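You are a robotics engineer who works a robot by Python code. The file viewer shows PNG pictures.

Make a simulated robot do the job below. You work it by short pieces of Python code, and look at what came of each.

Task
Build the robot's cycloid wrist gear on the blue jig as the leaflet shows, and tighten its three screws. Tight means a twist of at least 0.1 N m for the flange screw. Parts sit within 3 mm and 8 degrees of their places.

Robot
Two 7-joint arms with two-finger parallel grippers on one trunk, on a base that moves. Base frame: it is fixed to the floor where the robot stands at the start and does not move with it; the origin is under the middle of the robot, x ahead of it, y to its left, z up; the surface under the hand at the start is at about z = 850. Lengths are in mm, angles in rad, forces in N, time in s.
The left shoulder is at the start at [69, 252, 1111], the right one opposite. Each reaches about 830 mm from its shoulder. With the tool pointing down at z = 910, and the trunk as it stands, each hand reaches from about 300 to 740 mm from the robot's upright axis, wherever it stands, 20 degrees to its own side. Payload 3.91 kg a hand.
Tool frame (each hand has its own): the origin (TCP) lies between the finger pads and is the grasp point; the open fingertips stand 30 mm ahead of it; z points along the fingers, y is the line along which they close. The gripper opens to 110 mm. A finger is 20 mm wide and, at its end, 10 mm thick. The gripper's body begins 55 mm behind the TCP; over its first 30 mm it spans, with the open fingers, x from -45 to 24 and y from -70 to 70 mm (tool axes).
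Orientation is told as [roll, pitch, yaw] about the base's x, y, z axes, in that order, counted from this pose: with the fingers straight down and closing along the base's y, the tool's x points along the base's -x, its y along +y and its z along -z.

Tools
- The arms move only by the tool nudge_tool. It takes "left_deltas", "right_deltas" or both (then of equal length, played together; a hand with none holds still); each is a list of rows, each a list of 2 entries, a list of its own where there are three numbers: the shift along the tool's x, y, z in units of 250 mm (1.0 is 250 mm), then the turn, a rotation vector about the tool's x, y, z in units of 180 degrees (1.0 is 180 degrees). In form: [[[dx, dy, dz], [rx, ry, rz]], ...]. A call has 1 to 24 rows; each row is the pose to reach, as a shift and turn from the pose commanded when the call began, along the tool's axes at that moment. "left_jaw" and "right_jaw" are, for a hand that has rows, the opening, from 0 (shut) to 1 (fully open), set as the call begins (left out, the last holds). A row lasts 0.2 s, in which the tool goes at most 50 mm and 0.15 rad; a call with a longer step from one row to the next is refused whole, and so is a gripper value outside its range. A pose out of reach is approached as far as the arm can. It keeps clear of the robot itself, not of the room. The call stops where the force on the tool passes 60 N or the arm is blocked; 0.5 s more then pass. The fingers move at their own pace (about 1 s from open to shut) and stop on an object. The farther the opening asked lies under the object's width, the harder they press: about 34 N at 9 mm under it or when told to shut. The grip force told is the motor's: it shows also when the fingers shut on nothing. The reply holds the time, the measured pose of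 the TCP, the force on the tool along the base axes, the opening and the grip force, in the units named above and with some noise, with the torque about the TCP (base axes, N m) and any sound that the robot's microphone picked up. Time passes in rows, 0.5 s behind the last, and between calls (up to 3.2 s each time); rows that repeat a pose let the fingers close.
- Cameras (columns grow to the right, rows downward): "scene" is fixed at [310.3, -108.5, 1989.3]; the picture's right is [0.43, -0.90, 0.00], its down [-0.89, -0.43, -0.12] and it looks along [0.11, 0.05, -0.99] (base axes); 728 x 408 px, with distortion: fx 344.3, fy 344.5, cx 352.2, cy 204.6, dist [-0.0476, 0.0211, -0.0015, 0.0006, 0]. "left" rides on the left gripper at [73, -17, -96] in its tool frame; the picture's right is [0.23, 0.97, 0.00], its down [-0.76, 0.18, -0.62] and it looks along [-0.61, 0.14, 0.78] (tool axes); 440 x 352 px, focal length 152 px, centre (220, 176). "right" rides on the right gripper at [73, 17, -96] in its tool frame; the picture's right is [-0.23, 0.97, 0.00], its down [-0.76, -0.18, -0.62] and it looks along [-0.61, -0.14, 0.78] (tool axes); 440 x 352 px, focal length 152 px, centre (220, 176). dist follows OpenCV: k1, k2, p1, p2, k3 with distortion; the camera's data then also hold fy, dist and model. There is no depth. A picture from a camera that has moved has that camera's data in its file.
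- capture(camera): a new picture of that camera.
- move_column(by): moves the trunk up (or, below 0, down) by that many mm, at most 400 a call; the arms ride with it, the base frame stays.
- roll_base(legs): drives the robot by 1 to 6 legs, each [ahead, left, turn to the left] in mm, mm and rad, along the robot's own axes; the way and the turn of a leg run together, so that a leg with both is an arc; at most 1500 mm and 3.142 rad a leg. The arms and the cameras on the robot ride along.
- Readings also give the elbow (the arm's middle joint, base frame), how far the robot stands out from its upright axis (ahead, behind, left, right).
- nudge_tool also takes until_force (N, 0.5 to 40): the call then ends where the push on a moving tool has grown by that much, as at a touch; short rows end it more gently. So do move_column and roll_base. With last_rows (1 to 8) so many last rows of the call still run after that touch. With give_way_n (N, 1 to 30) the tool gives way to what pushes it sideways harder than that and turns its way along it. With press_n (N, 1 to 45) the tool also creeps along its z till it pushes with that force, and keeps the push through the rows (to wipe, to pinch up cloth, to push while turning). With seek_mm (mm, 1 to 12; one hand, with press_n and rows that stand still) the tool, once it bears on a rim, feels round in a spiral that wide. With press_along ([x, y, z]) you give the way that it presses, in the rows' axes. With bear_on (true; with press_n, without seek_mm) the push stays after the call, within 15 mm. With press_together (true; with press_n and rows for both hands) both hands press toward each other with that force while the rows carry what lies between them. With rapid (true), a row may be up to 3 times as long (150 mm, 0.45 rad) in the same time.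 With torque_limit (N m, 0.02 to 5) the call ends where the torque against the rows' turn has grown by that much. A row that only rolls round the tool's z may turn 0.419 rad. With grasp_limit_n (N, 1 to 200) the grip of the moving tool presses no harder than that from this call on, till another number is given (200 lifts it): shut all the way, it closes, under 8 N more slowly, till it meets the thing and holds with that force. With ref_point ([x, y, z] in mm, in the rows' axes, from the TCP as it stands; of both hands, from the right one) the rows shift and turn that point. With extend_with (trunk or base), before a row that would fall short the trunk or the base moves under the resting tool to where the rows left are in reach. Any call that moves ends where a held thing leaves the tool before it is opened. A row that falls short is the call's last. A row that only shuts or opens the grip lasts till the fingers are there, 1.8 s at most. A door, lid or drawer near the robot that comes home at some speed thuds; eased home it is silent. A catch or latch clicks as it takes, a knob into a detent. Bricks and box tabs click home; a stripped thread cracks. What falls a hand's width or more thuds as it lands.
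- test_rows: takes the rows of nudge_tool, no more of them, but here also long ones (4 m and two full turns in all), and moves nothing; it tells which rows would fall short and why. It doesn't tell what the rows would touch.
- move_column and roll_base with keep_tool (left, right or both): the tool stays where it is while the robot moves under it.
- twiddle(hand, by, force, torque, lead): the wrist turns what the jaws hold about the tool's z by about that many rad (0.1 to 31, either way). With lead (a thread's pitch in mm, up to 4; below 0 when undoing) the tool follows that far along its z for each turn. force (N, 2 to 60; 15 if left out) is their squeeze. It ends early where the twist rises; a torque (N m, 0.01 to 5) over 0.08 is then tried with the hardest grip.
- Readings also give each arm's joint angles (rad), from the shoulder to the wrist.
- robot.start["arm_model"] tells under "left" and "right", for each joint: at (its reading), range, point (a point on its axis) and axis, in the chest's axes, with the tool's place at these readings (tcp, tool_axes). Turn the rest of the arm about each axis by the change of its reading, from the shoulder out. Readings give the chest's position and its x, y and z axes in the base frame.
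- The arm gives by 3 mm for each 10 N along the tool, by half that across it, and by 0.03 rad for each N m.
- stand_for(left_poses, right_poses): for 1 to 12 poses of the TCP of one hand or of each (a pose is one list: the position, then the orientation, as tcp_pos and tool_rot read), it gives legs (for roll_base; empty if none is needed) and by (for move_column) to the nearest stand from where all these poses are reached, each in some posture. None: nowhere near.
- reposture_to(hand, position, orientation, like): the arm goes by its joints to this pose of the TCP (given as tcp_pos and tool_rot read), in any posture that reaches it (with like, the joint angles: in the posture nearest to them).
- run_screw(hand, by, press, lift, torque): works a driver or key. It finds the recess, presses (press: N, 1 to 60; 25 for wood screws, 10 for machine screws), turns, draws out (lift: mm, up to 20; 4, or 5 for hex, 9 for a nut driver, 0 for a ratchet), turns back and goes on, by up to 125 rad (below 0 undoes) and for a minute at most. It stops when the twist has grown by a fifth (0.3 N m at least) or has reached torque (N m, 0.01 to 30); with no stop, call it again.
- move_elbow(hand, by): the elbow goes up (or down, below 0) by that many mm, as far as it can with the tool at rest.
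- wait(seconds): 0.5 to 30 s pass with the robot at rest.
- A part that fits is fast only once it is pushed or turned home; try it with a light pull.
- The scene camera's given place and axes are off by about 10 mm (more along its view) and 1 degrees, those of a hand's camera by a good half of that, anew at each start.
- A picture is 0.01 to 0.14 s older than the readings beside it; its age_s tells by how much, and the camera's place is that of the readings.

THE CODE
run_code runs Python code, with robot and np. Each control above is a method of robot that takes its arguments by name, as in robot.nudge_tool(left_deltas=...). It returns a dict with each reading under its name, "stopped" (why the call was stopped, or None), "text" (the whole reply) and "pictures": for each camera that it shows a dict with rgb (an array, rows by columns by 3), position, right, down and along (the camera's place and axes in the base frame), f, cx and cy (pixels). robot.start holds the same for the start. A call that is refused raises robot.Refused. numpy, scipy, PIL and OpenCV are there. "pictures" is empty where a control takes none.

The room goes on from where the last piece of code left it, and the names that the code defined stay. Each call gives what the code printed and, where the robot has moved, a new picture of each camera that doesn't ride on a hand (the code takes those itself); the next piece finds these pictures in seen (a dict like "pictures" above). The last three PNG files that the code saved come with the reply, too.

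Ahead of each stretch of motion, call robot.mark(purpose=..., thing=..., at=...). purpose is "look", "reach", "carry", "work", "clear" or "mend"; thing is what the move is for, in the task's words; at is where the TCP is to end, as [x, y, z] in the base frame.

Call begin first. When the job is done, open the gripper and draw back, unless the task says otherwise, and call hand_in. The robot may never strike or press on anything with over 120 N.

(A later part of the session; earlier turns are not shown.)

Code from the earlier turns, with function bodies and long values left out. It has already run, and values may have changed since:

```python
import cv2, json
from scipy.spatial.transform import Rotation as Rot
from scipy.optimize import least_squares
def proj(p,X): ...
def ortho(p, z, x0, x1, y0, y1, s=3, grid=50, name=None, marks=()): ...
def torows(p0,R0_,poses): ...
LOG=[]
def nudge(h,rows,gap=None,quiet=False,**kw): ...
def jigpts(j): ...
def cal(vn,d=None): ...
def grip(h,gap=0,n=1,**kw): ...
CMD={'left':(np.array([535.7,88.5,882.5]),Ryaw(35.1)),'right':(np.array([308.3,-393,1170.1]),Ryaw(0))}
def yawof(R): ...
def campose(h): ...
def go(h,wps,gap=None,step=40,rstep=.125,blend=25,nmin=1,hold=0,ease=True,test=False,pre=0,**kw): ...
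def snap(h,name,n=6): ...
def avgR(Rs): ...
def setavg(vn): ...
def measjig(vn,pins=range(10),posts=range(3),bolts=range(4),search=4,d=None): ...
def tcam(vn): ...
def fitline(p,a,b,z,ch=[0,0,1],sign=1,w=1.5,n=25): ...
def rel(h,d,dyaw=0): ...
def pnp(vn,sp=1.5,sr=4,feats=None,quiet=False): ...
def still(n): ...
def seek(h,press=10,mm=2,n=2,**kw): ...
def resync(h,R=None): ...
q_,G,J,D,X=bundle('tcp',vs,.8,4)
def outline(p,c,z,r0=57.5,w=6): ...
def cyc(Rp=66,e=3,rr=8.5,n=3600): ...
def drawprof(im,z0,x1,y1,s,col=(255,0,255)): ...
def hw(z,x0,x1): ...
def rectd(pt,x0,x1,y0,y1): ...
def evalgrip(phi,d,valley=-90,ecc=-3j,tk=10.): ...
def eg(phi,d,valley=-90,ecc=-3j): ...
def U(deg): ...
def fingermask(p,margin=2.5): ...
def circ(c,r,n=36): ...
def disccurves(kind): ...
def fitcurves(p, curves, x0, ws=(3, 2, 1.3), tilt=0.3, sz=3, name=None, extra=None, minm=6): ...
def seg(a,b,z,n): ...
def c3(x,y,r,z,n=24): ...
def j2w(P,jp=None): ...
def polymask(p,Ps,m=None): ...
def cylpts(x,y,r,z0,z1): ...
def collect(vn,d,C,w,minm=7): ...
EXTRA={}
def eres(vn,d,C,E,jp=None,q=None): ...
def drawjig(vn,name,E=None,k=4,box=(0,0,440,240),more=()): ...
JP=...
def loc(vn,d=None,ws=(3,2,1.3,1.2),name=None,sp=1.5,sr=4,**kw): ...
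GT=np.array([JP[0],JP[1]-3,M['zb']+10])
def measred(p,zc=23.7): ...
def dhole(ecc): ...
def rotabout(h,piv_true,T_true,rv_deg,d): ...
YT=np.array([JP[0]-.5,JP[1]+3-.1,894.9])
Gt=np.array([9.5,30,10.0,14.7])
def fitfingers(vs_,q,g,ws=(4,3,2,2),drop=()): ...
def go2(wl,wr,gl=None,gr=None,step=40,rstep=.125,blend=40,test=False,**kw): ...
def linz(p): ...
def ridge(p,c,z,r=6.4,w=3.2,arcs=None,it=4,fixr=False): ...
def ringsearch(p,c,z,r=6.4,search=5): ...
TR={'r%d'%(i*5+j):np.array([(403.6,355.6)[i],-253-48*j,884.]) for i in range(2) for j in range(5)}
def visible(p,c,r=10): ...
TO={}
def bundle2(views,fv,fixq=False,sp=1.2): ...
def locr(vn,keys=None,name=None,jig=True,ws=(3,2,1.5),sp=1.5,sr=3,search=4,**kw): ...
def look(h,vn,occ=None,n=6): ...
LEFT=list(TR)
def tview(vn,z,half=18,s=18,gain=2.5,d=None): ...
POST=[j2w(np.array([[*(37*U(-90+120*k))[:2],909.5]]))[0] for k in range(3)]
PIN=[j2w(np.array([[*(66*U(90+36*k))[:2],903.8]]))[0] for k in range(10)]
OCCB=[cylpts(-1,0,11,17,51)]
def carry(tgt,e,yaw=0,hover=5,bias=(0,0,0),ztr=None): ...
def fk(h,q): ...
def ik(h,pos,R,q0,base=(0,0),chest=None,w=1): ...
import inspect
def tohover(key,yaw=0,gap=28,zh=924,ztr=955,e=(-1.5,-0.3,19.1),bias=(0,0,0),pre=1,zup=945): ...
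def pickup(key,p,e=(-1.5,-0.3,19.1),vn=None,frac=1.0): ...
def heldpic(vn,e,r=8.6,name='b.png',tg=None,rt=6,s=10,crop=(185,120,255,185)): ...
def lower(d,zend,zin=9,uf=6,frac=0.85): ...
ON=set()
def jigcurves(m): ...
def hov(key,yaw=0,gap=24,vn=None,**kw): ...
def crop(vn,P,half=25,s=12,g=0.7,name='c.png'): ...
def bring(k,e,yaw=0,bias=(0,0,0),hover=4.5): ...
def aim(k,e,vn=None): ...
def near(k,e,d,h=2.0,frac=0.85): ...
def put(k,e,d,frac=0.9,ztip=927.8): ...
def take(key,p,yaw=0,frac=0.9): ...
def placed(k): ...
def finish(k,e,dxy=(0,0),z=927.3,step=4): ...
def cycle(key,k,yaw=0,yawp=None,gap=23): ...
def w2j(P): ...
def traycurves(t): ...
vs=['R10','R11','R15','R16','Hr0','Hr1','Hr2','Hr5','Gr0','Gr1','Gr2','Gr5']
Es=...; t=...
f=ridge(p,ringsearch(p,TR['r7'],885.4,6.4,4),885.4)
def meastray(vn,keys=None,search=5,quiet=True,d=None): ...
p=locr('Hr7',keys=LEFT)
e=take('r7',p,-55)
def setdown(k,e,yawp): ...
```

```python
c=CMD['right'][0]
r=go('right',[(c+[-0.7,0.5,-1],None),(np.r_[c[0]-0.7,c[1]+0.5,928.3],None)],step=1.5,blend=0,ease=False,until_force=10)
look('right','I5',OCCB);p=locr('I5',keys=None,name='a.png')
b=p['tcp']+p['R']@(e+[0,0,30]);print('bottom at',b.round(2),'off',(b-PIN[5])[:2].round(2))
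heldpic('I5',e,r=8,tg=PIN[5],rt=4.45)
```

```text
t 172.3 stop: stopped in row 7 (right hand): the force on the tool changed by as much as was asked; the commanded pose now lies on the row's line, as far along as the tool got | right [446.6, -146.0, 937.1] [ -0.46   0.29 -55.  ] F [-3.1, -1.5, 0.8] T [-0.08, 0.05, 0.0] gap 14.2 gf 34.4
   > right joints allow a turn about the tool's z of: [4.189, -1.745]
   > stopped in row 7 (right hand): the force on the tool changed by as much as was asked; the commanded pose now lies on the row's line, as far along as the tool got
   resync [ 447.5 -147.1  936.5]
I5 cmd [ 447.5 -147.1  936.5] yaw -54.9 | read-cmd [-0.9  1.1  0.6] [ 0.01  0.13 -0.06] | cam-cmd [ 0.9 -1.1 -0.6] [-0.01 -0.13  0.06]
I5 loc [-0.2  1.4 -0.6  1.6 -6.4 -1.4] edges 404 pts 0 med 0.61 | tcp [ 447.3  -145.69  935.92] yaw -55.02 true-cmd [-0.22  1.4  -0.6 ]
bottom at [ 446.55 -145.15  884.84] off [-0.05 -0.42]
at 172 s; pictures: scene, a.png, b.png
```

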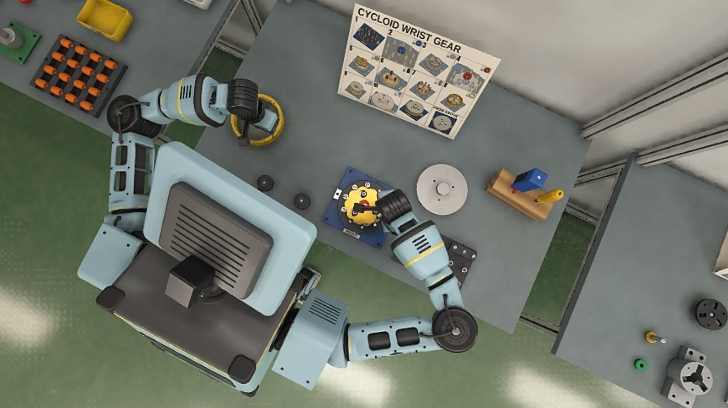

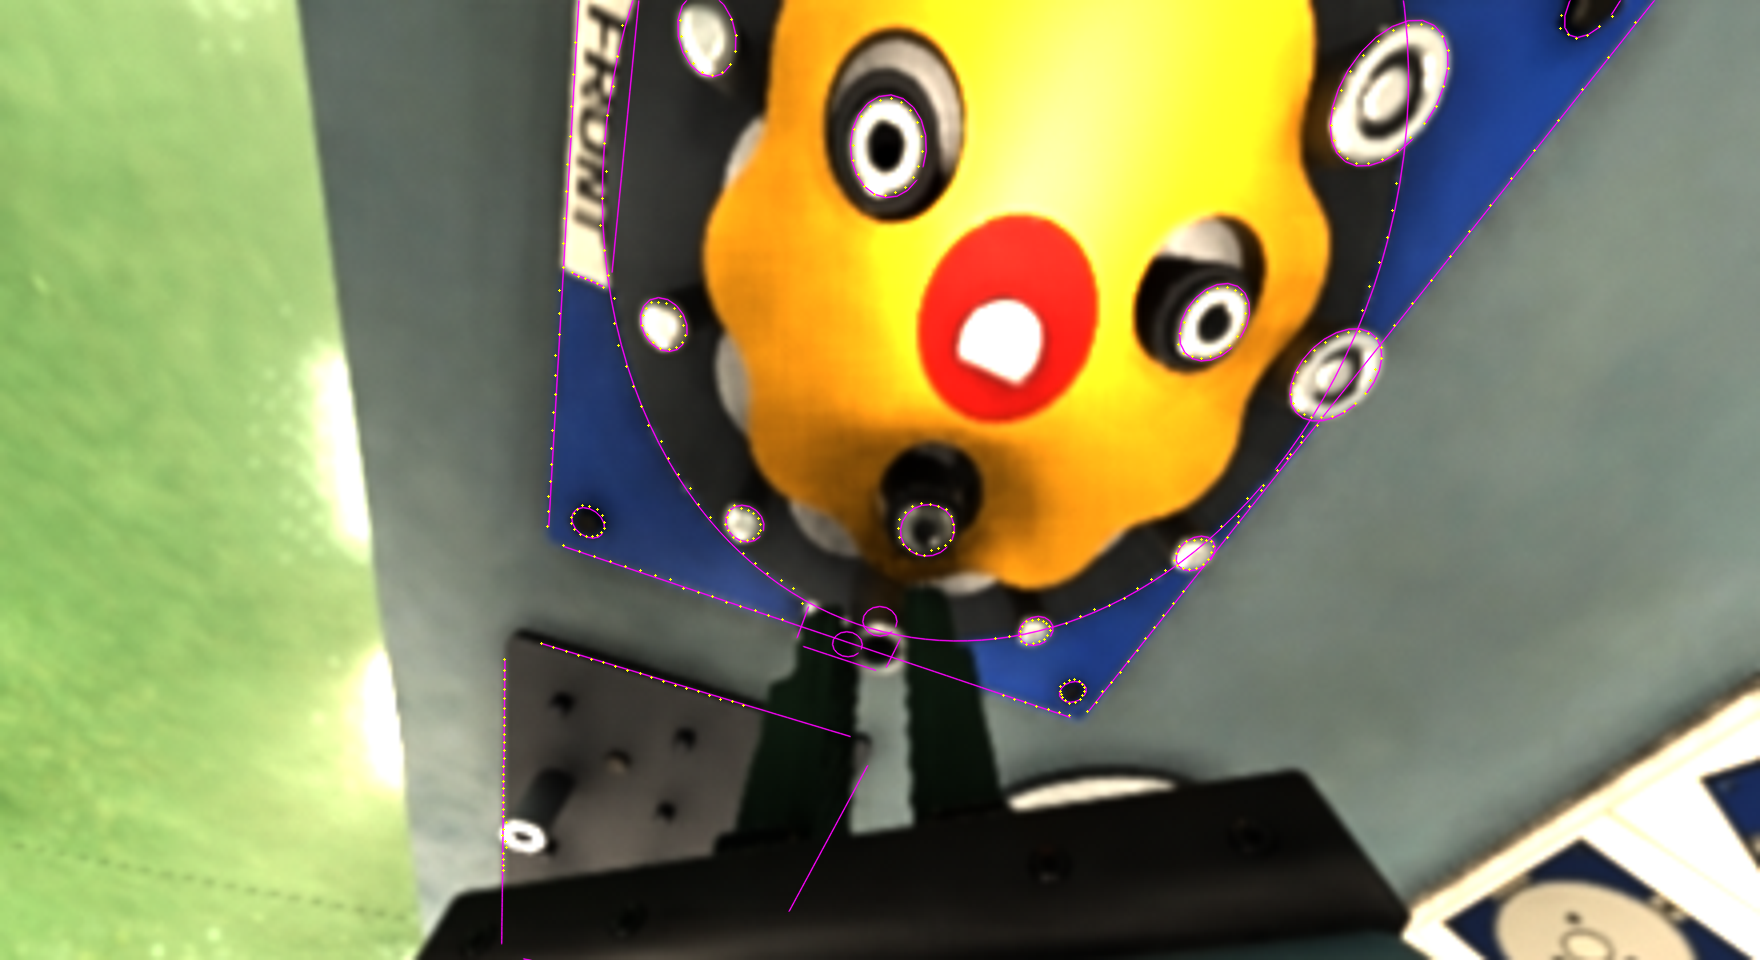

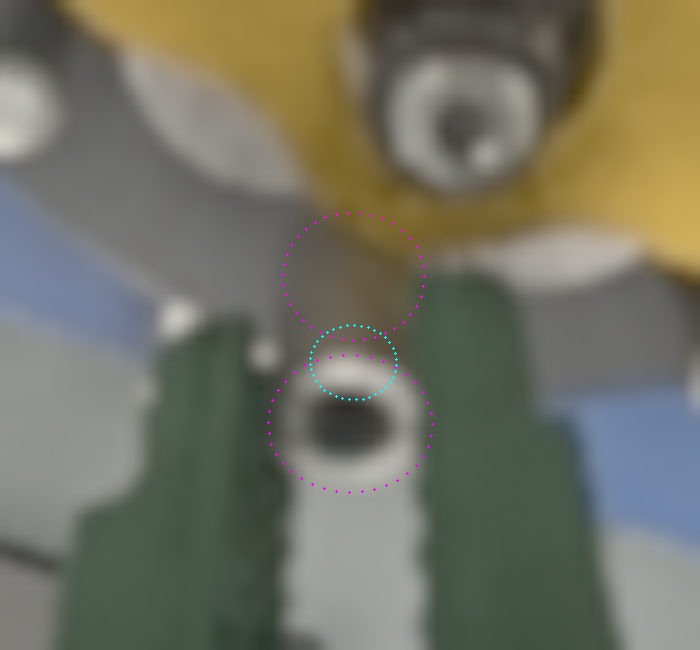

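```python
robot.mark(purpose='work',thing='roller',at=[float(PIN[5][0]),float(PIN[5][1]),928])
c,R=CMD['right']
ps=[(c+np.array(d),R) for d in [(-0.6,-0.6,0),(-1.0,-1.4,0),(-1.0,-2.0,0),(-1.0,-2.0,0),(-1.0,-2.0,0)]]
r=nudge('right',torows(c,R,ps),press_n=6);resync('right')
look('right','I5',OCCB);p=locr('I5',keys=None)
b=p['tcp']+p['R']@(e+[0,0,30]);print('bottom at',b.round(2),'off',(b-PIN[5])[:2].round(2))
heldpic('I5',e,r=8,tg=PIN[5],rt=4.45)
```

```text
t 173.4 stop: None | right [446.4, -146.3, 936.9] [  0.06   0.34 -54.89] F [-2.9, 3.2, 6.9] T [0.03, 0.11, 0.0] gap 14.2 gf 33.8
   > right joints allow a turn about the tool's z of: [4.189, -1.745]
I5 cmd [ 447.5 -147.2  936.2] yaw -54.8 | read-cmd [-1.1  0.9  0.7] [-0.01 -0.01 -0.06] | cam-cmd [ 1.1 -0.9 -0.7] [0.01 0.01 0.06]
I5 loc [-0.2  1.2 -0.5  2.  -3.8 -2. ] edges 404 pts 0 med 0.68 | tcp [ 447.28 -146.02  935.77] yaw -54.94 true-cmd [-0.24  1.21 -0.48]
bottom at [ 446.62 -145.14  884.7 ] off [ 0.02 -0.4 ]
at 173 s; pictures: scene, b.png
```

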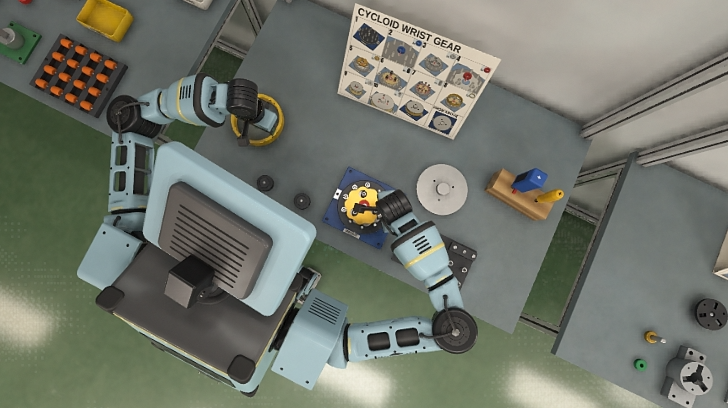

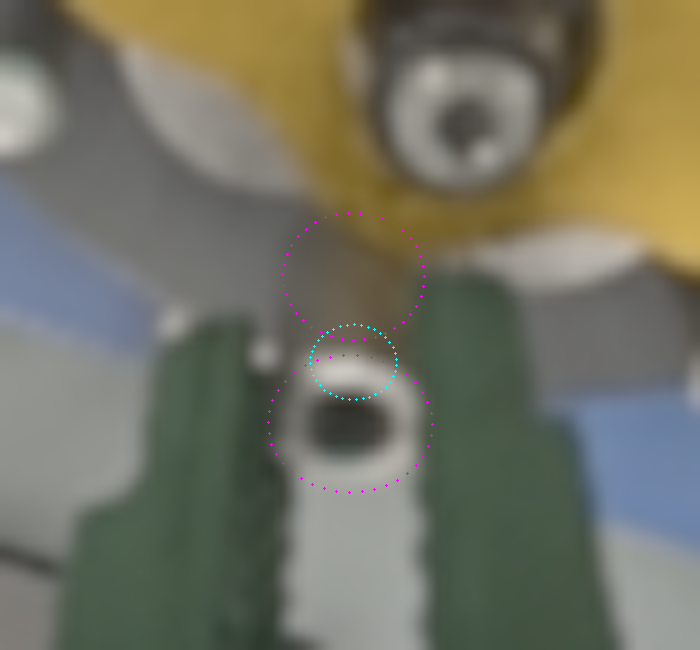

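```python
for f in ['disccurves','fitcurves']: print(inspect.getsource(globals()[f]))
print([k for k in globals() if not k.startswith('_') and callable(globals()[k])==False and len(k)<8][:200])
a=ortho(cal('P5',D['P5']),884.85,385,510,-165,-85,12,10,'a.png',marks=[(*PIN[5][:2],7.6),(*PIN[4][:2],7.6),(*PIN[6][:2],7.6)])
```

```text
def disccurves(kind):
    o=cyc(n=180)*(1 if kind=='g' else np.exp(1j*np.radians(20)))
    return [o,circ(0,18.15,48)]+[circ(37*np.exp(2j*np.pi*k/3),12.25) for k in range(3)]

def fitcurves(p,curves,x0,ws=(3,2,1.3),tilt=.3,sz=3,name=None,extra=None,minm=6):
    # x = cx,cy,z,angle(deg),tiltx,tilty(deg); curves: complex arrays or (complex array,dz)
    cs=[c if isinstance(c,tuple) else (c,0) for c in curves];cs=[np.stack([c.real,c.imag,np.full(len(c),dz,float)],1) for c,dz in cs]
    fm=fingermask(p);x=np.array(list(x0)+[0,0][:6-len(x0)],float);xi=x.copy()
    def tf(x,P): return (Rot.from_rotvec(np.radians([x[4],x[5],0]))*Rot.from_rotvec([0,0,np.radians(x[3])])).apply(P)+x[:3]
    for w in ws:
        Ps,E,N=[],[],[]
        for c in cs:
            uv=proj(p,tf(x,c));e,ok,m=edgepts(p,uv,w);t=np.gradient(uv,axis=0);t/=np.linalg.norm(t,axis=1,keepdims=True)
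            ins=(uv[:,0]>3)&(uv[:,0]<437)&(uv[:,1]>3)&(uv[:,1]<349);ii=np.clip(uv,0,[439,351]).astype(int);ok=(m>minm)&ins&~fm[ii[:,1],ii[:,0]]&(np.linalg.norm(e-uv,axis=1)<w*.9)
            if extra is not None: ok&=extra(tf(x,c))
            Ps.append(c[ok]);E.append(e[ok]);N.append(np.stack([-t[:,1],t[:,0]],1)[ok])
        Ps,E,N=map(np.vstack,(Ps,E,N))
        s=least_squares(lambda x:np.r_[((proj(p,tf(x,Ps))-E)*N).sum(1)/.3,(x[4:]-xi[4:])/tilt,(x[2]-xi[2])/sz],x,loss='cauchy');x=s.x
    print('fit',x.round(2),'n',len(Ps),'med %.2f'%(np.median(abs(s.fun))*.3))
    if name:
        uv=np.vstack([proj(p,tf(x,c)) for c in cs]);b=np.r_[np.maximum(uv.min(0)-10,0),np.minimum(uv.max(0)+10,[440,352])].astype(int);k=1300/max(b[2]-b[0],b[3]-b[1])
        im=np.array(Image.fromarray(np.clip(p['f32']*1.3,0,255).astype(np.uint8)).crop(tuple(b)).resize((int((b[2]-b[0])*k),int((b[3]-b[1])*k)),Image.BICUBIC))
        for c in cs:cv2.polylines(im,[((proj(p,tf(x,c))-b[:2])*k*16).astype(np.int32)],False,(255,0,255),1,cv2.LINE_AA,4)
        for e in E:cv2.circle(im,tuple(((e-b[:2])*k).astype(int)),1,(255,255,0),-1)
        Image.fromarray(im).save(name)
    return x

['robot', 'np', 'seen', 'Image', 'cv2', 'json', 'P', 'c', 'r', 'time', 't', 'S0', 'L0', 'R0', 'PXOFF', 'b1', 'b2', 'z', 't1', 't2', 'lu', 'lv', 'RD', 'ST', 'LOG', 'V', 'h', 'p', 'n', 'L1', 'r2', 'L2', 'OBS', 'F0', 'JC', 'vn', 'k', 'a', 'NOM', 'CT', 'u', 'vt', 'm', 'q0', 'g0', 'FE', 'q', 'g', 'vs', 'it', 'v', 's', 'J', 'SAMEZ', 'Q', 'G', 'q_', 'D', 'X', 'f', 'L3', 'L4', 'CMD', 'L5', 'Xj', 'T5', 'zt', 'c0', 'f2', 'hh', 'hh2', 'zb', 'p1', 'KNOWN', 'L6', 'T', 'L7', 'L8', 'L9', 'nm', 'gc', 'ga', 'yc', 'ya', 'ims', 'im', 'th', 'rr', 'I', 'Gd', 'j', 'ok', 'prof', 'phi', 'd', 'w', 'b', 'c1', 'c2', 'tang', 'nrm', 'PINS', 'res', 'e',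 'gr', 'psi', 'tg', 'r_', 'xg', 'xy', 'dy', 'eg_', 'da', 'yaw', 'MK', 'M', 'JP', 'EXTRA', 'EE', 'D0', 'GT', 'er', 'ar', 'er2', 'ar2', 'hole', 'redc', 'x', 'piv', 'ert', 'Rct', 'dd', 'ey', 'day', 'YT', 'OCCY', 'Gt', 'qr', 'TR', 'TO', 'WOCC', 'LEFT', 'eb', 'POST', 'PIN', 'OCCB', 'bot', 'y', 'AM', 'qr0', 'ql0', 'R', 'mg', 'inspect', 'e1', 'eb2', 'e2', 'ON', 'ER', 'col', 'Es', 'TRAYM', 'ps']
at 173 s; pictures: a.png
```

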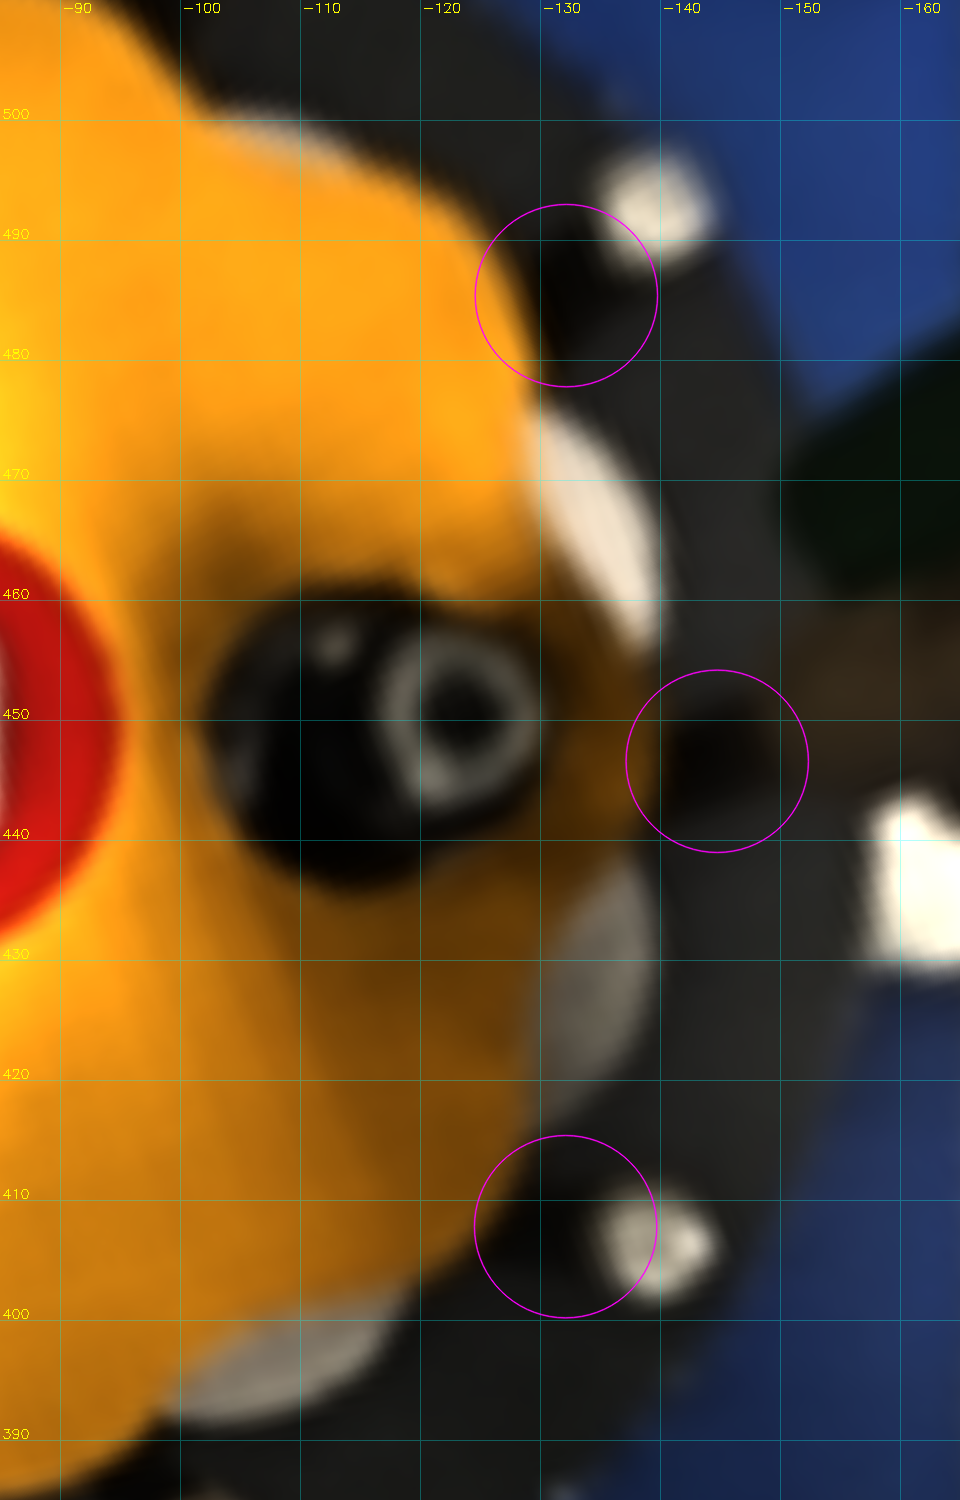

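```python
print(GT,YT,Gt)
def discpts(kind,x):
    o=disccurves(kind)[0]*np.exp(1j*np.radians(x[3]))+x[0]+1j*x[1];return o
res={}
for vn in ['P5','I5','N8','P9','R17','R12','P1']:
    p=cal(vn,D[vn]);print(vn)
    xy_=fitcurves(p,disccurves('y')[:1],[446.95,-78.73+2.8,895.5,150.1],ws=(2,1.3),sz=.3,tilt=.1)
    o=discpts('y',xy_);m=np.zeros((352,440),np.uint8)
    for z in np.linspace(885.5,895.5,6):cv2.fillPoly(m,[(proj(p,np.c_[o.real,o.imag,np.full(len(o),z)])*16).astype(np.int32)],1,8,4)
    for k in range(10):polymask(p,cylpts(*PIN[k][:2],8.5 if (k in ON or k==5) else 5,874,904),m)
    m=cv2.dilate(m,np.ones((3,3),np.uint8))
    def ex(P,p=p,m=m):
        ii=np.clip(proj(p,P),0,[439,351]).astype(int);return m[ii[:,1],ii[:,0]]==0
    try: res[vn]=(xy_,fitcurves(p,disccurves('g')[:1],[446.1,-78.73-2.85,884.85,29.4],ws=(2,1.3),sz=.2,tilt=.1,extra=ex,minm=4,name='a.png' if vn=='P5' else None))
    except Exception as ex_: print(ex_)
```

```text
[446.65379488 -81.7318244  882.36077894] [446.15379488 -75.8318244  894.9       ] [ 9.5 30.  10.  14.7]
P5
fit [446.99 -75.44 895.05 150.25  -0.    -0.05] n 143 med 0.09
fit [446.48 -81.86 884.73  29.34   0.02   0.  ] n 34 med 0.10
I5
fit [446.98 -75.58 895.11 150.24  -0.03  -0.04] n 128 med 0.09
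fit [446.3  -82.26 884.06  29.37   0.01  -0.  ] n 32 med 0.05
N8
fit [447.09 -75.26 895.57 150.05  -0.09  -0.  ] n 168 med 0.09
fit [446.39 -81.92 884.82  29.39   0.     0.  ] n 29 med 0.07
P9
fit [447.18 -75.19 895.4  150.2   -0.34  -0.06] n 163 med 0.10
fit [446.52 -81.69 884.87  29.39  -0.01  -0.  ] n 24 med 0.05
R17
fit [446.94 -75.54 895.82 150.18   0.01  -0.05] n 142 med 0.10
fit [446.23 -82.14 884.83  29.24   0.    -0.  ] n 26 med 0.04
R12
fit [446.74 -75.14 895.81 149.95  -0.04   0.26] n 125 med 0.10
fit [445.96 -81.93 884.85  29.2   -0.    -0.  ] n 13 med 0.04
P1
fit [446.73 -75.04 895.5  150.05  -0.41  -0.  ] n 102 med 0.08
fit [445.87 -81.64 884.85  30.1   -0.    -0.  ] n 10 med 0.03
at 173 s; pictures: a.png
```

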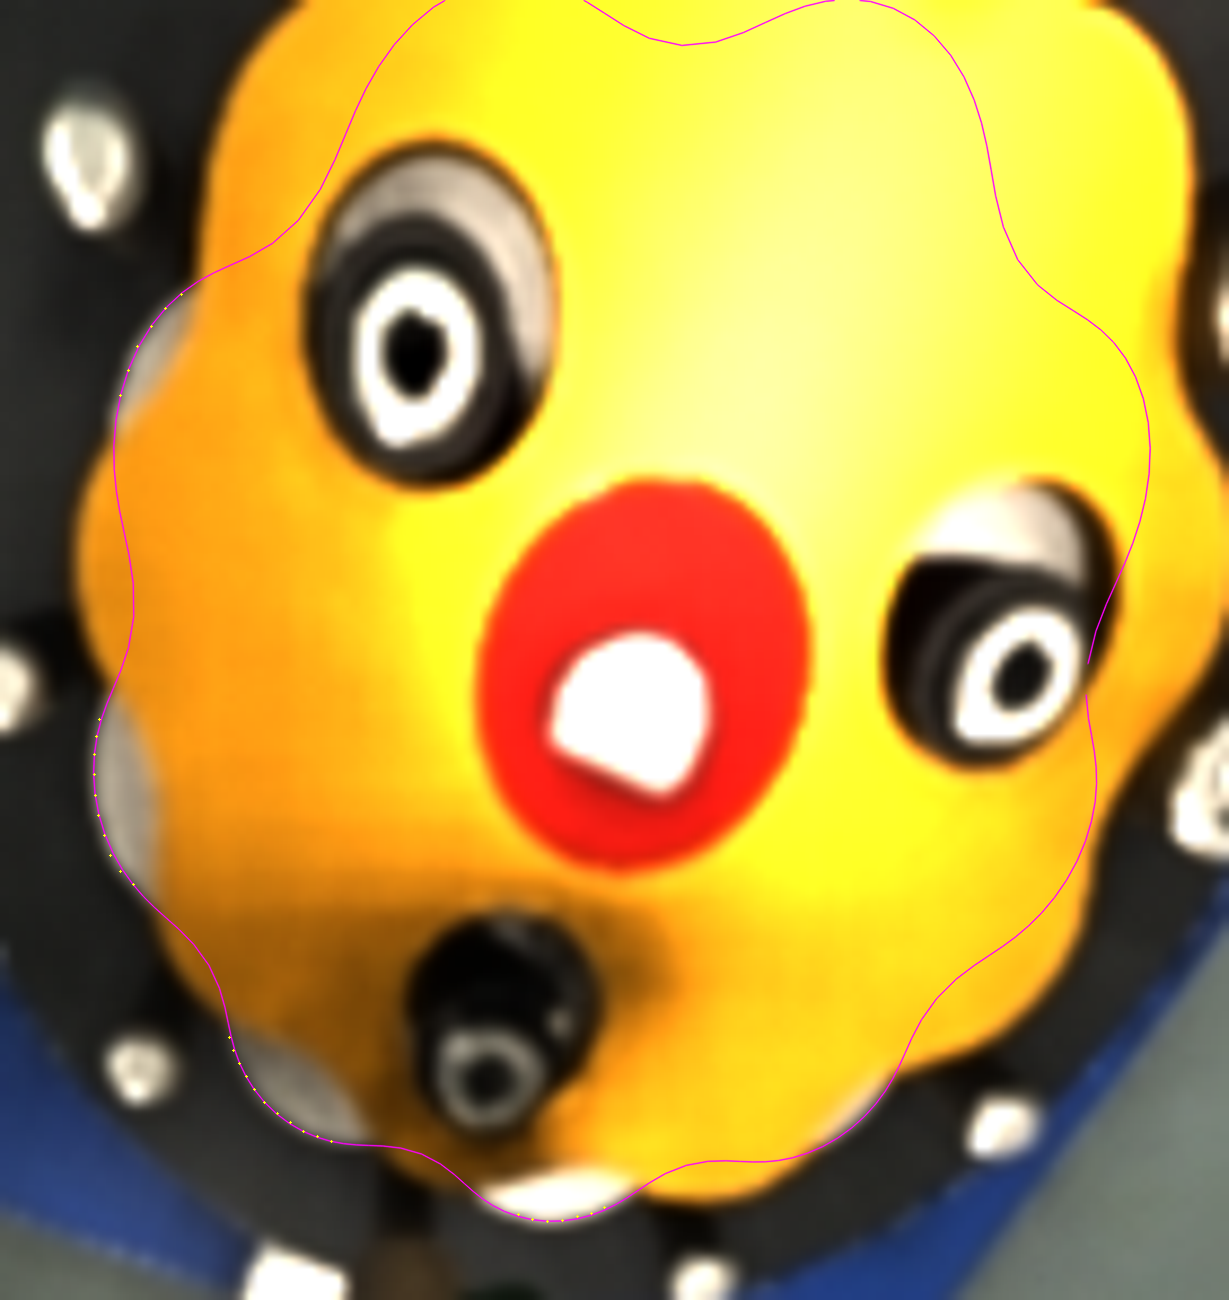

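```python
def clr(kind,x):
    o=cyc()*(1 if kind=='g' else np.exp(1j*np.radians(20)))*np.exp(1j*np.radians(x[3]))+x[0]+1j*x[1]
    out=[]
    for k in range(10):
        c=PIN[k][0]+1j*PIN[k][1];j=abs(o-c).argmin();out.append((k,round(abs(o[j]-c)-8,2),round(np.degrees(np.angle(c-o[j])))))
    return out
print(clr('g',[446.35,-81.9,0,29.35]));print(clr('g',[446.1,-82.08,0,29.35]));print(clr('y',[447.0,-75.4,0,150.15]))
for k in range(3):
    hc=446.35-81.9j+37*np.exp(1j*np.radians(29.35+120*k));j=np.argmin([abs(hc-(P_[0]+1j*P_[1])) for P_ in POST]);print(j,12.25-9-abs(hc-(POST[j][0]+1j*POST[j][1])))
for r_ in LOG[-4:]: print(r_['right_force'],r_['right_wrist_torque'],r_['right_tcp_pos'],r_.get('sound'))
```

```text
[(0, np.float64(0.67), 90), (1, np.float64(0.41), 115), (2, np.float64(0.15), 142), (3, np.float64(-0.05), 171), (4, np.float64(-0.1), -151), (5, np.float64(0.25), -100), (6, np.float64(0.88), -36), (7, np.float64(1.11), 9), (8, np.float64(1.07), 40), (9, np.float64(0.9), 66)]
[(0, np.float64(0.85), 90), (1, np.float64(0.47), 115), (2, np.float64(0.07), 141), (3, np.float64(-0.27), 171), (4, np.float64(-0.4), -151), (5, np.float64(0.02), -102), (6, np.float64(0.98), -37), (7, np.float64(1.38), 9), (8, np.float64(1.37), 40), (9, np.float64(1.17), 65)]
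[(0, np.float64(0.17), 89), (1, np.float64(0.54), 149), (2, np.float64(0.8), -171), (3, np.float64(0.9), -142), (4, np.float64(0.91), -116), (5, np.float64(0.84), -91), (6, np.float64(0.7), -67), (7, np.float64(0.52), -40), (8, np.float64(0.31), -10), (9, np.float64(0.11), 32)]
1 -0.2579409664170331
2 0.41542175144257554
0 0.009292113128721358
[-0.7, 0.3, -0.9] [-0.01, 0.01, 0.01] [446.9, -144.2, 963.0] None
[-2.4, 1.8, -2.6] [0.02, -0.01, 0.01] [447.0, -144.6, 938.2] None
[-3.1, -1.5, 0.8] [-0.08, 0.05, 0.0] [446.6, -146.0, 937.1] None
[-2.9, 3.2, 6.9] [0.03, 0.11, 0.0] [446.4, -146.3, 936.9] None
at 173 s; pictures: none, as the robot has not moved
```

```python
c,R=CMD['right'];xt,yt=R[:,0],R[:,1]
piv=c+R@np.array([e[0],e[1],32.])
def tilted(c,R,piv,rv_deg,d):
    Rr=Rot.from_rotvec(np.radians(rv_deg)).as_matrix();return (piv+Rr@(c-piv)+np.array(d,float),Rr@R)
lat=0.3*xt-0.5*yt
ps=[tilted(c,R,piv,-yt*a_,lat*f_+[0,0,z_]) for a_,f_,z_ in [(0.5,.5,2.0),(2.0,1,2.2),(2.5,1,1.2),(2.5,1,0),(2.5,1,-1.2),(2.5,1,-2.4),(2.5,1,-3.6),(2.5,1,-4.8)]]
r=nudge('right',torows(c,R,ps),until_force=8);CMD['right']=ps[-1]
if r['stopped']:resync('right')
look('right','I5',OCCB);p=locr('I5',keys=None)
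b=p['tcp']+p['R']@(e+[0,0,30]);print('bottom at',b.round(2),'off',(b-PIN[5])[:2].round(2))
heldpic('I5',e,r=8,tg=PIN[5],rt=4.45)
```

```text
t 175.2 stop: None | right [445.5, -144.0, 931.3] [ -0.11  -2.06 -54.95] F [-3.5, 4.9, 0.3] T [0.11, 0.08, -0.02] gap 14.2 gf 34.0
   > right joints allow a turn about the tool's z of: [4.189, -1.745]
I5 cmd [ 446.1 -146.1  931.5] yaw -54.8 | read-cmd [-0.6  2.1 -0.2] [-0.04  0.18 -0.12] | cam-cmd [ 0.3 -0.2 -0.2] [-0.01  0.01  0.08]
I5 loc [ 0.2  0.4 -0.3  2.6 -7.4 -2.3] edges 390 pts 0 med 0.63 | tcp [ 446.17 -144.76  930.94] yaw -54.99 true-cmd [ 0.04  1.37 -0.52]
bottom at [ 446.88 -145.69  879.88] off [ 0.28 -0.96]
at 175 s; pictures: scene, b.png
```

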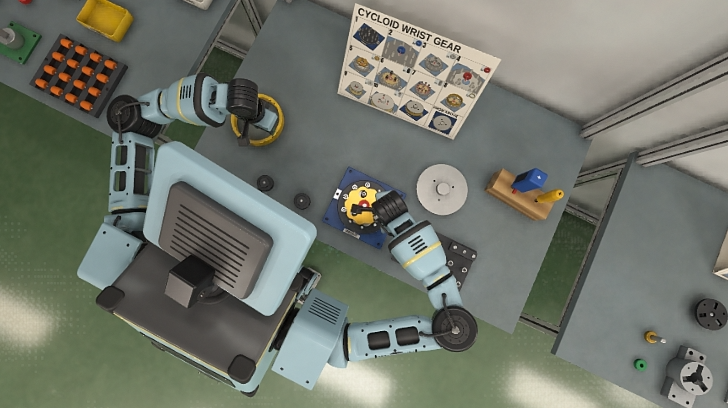

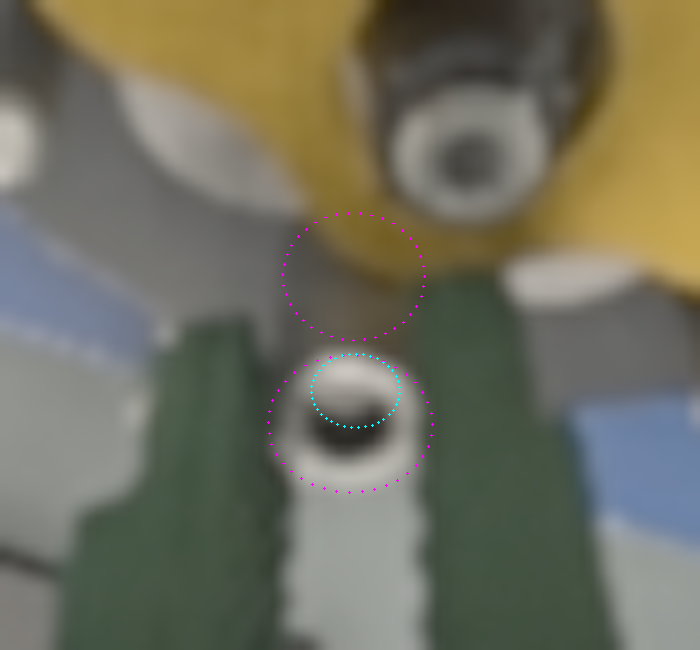

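```python
c,R=CMD['right'];piv=c+R@np.array([e[0],e[1],32.])
ps=[tilted(c,R,piv,R[:,1]*a_,d_) for a_,d_ in [(1.0,(-.3,.4,-1.2)),(2.0,(-.6,.9,-2.6))]]
r=nudge('right',torows(c,R,ps),until_force=8);CMD['right']=ps[-1]
if r['stopped']:resync('right')
else:
    placed(5);resync('right');CMD['right']=(CMD['right'][0]+[0,1.0,0],CMD['right'][1])
    p,d=hov('r6',yaw=-20,gap=23)
```

```text
t 175.9 stop: None | right [446.5, -145.3, 928.5] [  0.    -0.52 -54.77] F [-1.9, 3.0, 2.6] T [0.04, 0.0, 0.0] gap 14.2 gf 34.1
   > right joints allow a turn about the tool's z of: [4.189, -1.745]
t 179.0 stop: None | right [354.2, -301.4, 922.0] [  0.17   0.11 -20.17] F [-0.3, 1.1, 0.1] T [0.0, 0.02, -0.01] gap 23.4 gf 0.1
   > right joints allow a turn about the tool's z of: [5.236, -0.698]
Hr6 cmd [ 354.8 -300.1  924. ] yaw -20.0 | read-cmd [-0.6 -1.3 -2. ] [ 0.2   0.05 -0.17] | cam-cmd [-0.5 -3.9 -3.2] [ 0.33 -0.11 -0.06]
Hr6 loc [ 0.4  1.1 -0.5 -0.5 -1.6  0.1] edges 289 pts 2 med 0.52 | tcp [ 354.63 -301.61  920.87] yaw -20.10 true-cmd [-0.14 -1.52 -3.13]
to go [  0.1    1.44 -15.46]
at 179 s; pictures: scene, a.png
```

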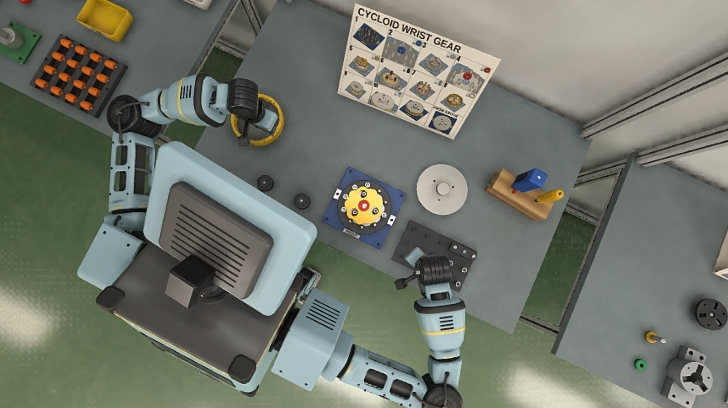

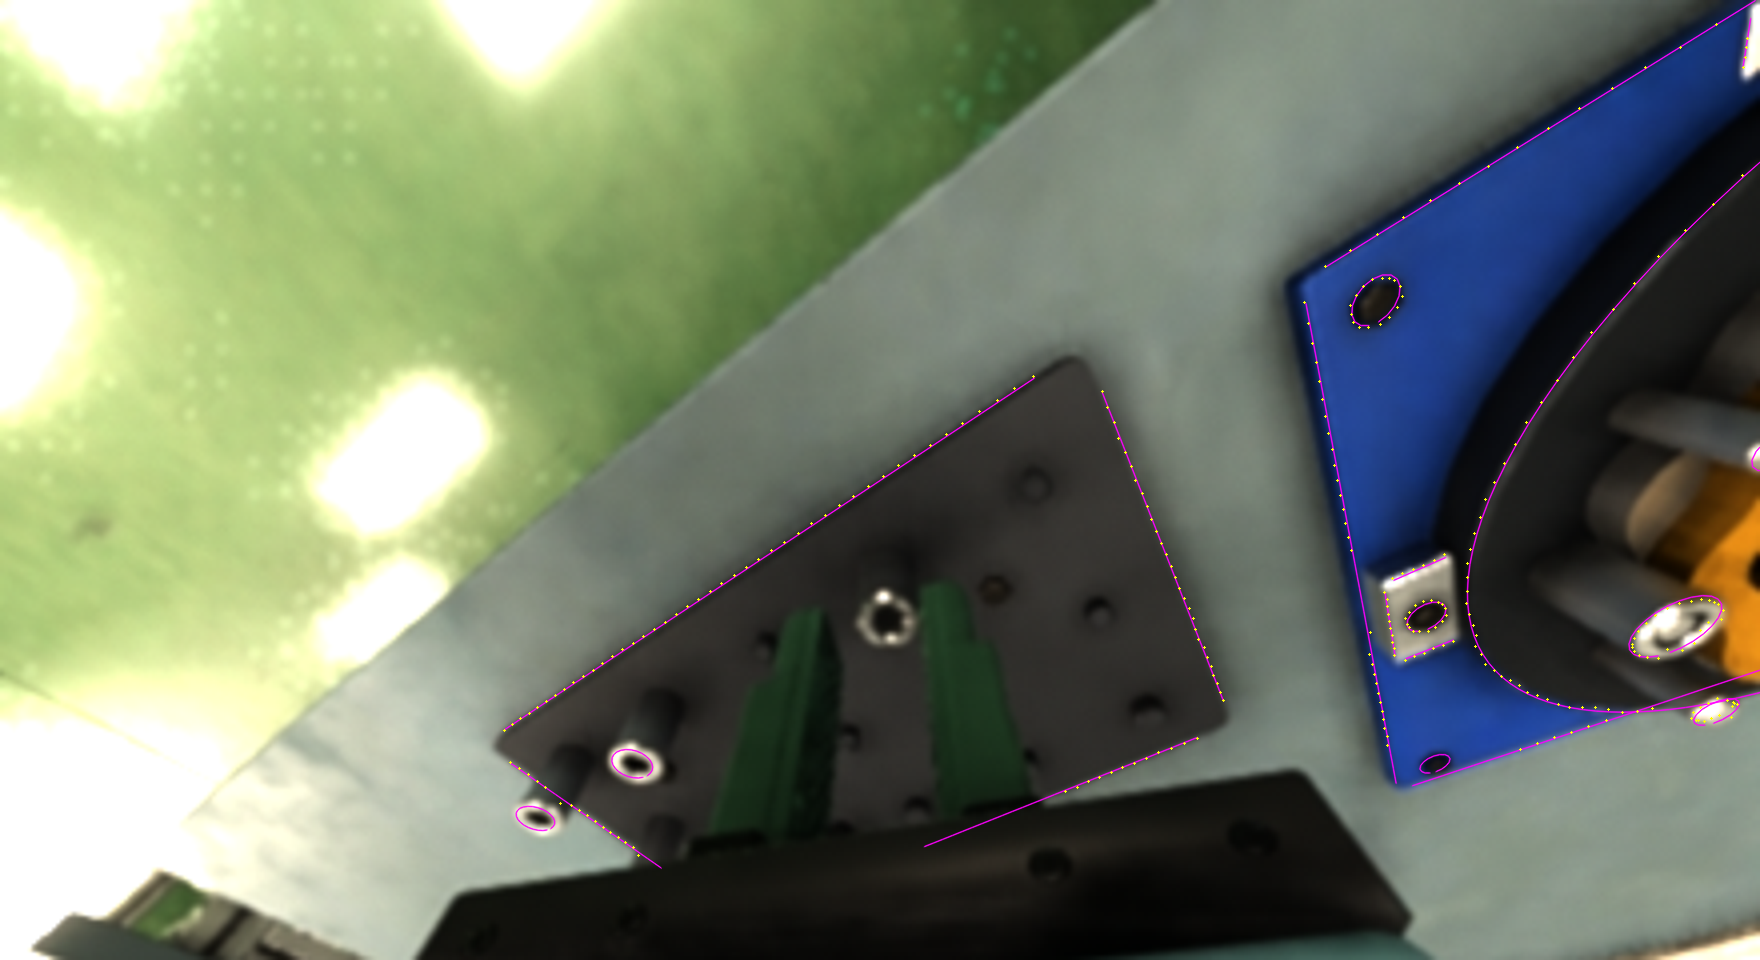

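```python
e=take('r6',p,-20)
d=bring(2,e,yaw=-20,hover=7.5)
if np.linalg.norm(d[:2])>1.8 or d[2]<-8.5: d=near(2,e,d,h=min(2.5,-d[2]),frac=0.8)
```

```text
t 179.9 stop: None | right [354.7, -300.7, 906.8] [ -0.11   0.4  -20.23] F [-0.2, 0.7, -0.2] T [-0.01, -0.02, 0.01] gap 23.4 gf 0.0
   > right joints allow a turn about the tool's z of: [5.061, -0.698]
t 180.4 stop: None | right [354.7, -300.7, 906.7] [ -0.11   0.4  -20.23] F [1.1, 0.0, -0.5] T [-0.01, -0.02, 0.03] gap 14.6 gf 33.9
   > right joints allow a turn about the tool's z of: [5.061, -0.698]
Gr6 cmd [ 354.8 -300.2  905.4] yaw -20.0 | read-cmd [-0.1 -0.5  1.3] [ 0.03  0.42 -0.23] | cam-cmd [ 1.6 -2.1 -0.3] [ 0.14  0.33 -0.09]
Gr6 loc [ 0.7  1.5 -0.4 -1.6  0.4  0.9] edges 233 pts 1 med 0.45 | tcp [ 356.19 -300.03  905.54] yaw -20.11 true-cmd [1.44 0.21 0.13]
e [ 0.39 -0.79 20.13]
t 182.6 stop: None | right [384.5, -56.1, 962.4] [ -0.11   0.52 -20.23] F [0.2, 0.7, -1.1] T [-0.02, 0.0, 0.02] gap 14.6 gf 33.6
   > right joints allow a turn about the tool's z of: [4.538, -1.571]
P2 cmd [384.4 -58.1 961.4] yaw -20.0 | read-cmd [0.1 2.  1. ] [ 0.07  0.52 -0.22] | cam-cmd [ 0.6 -0.8  1.4] [ 0.14  0.47 -0.28]
P2 loc [-1.1  0.4 -1.  -2.4 -9.1  1.2] edges 482 pts 0 med 0.58 | tcp [383.67 -57.16 961.57] yaw -20.19 true-cmd [-0.7   0.98  0.14]
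bottom to go [ 0.68 -0.95 -7.64]
at 183 s; pictures: scene, c.png, a.png, b.png
```

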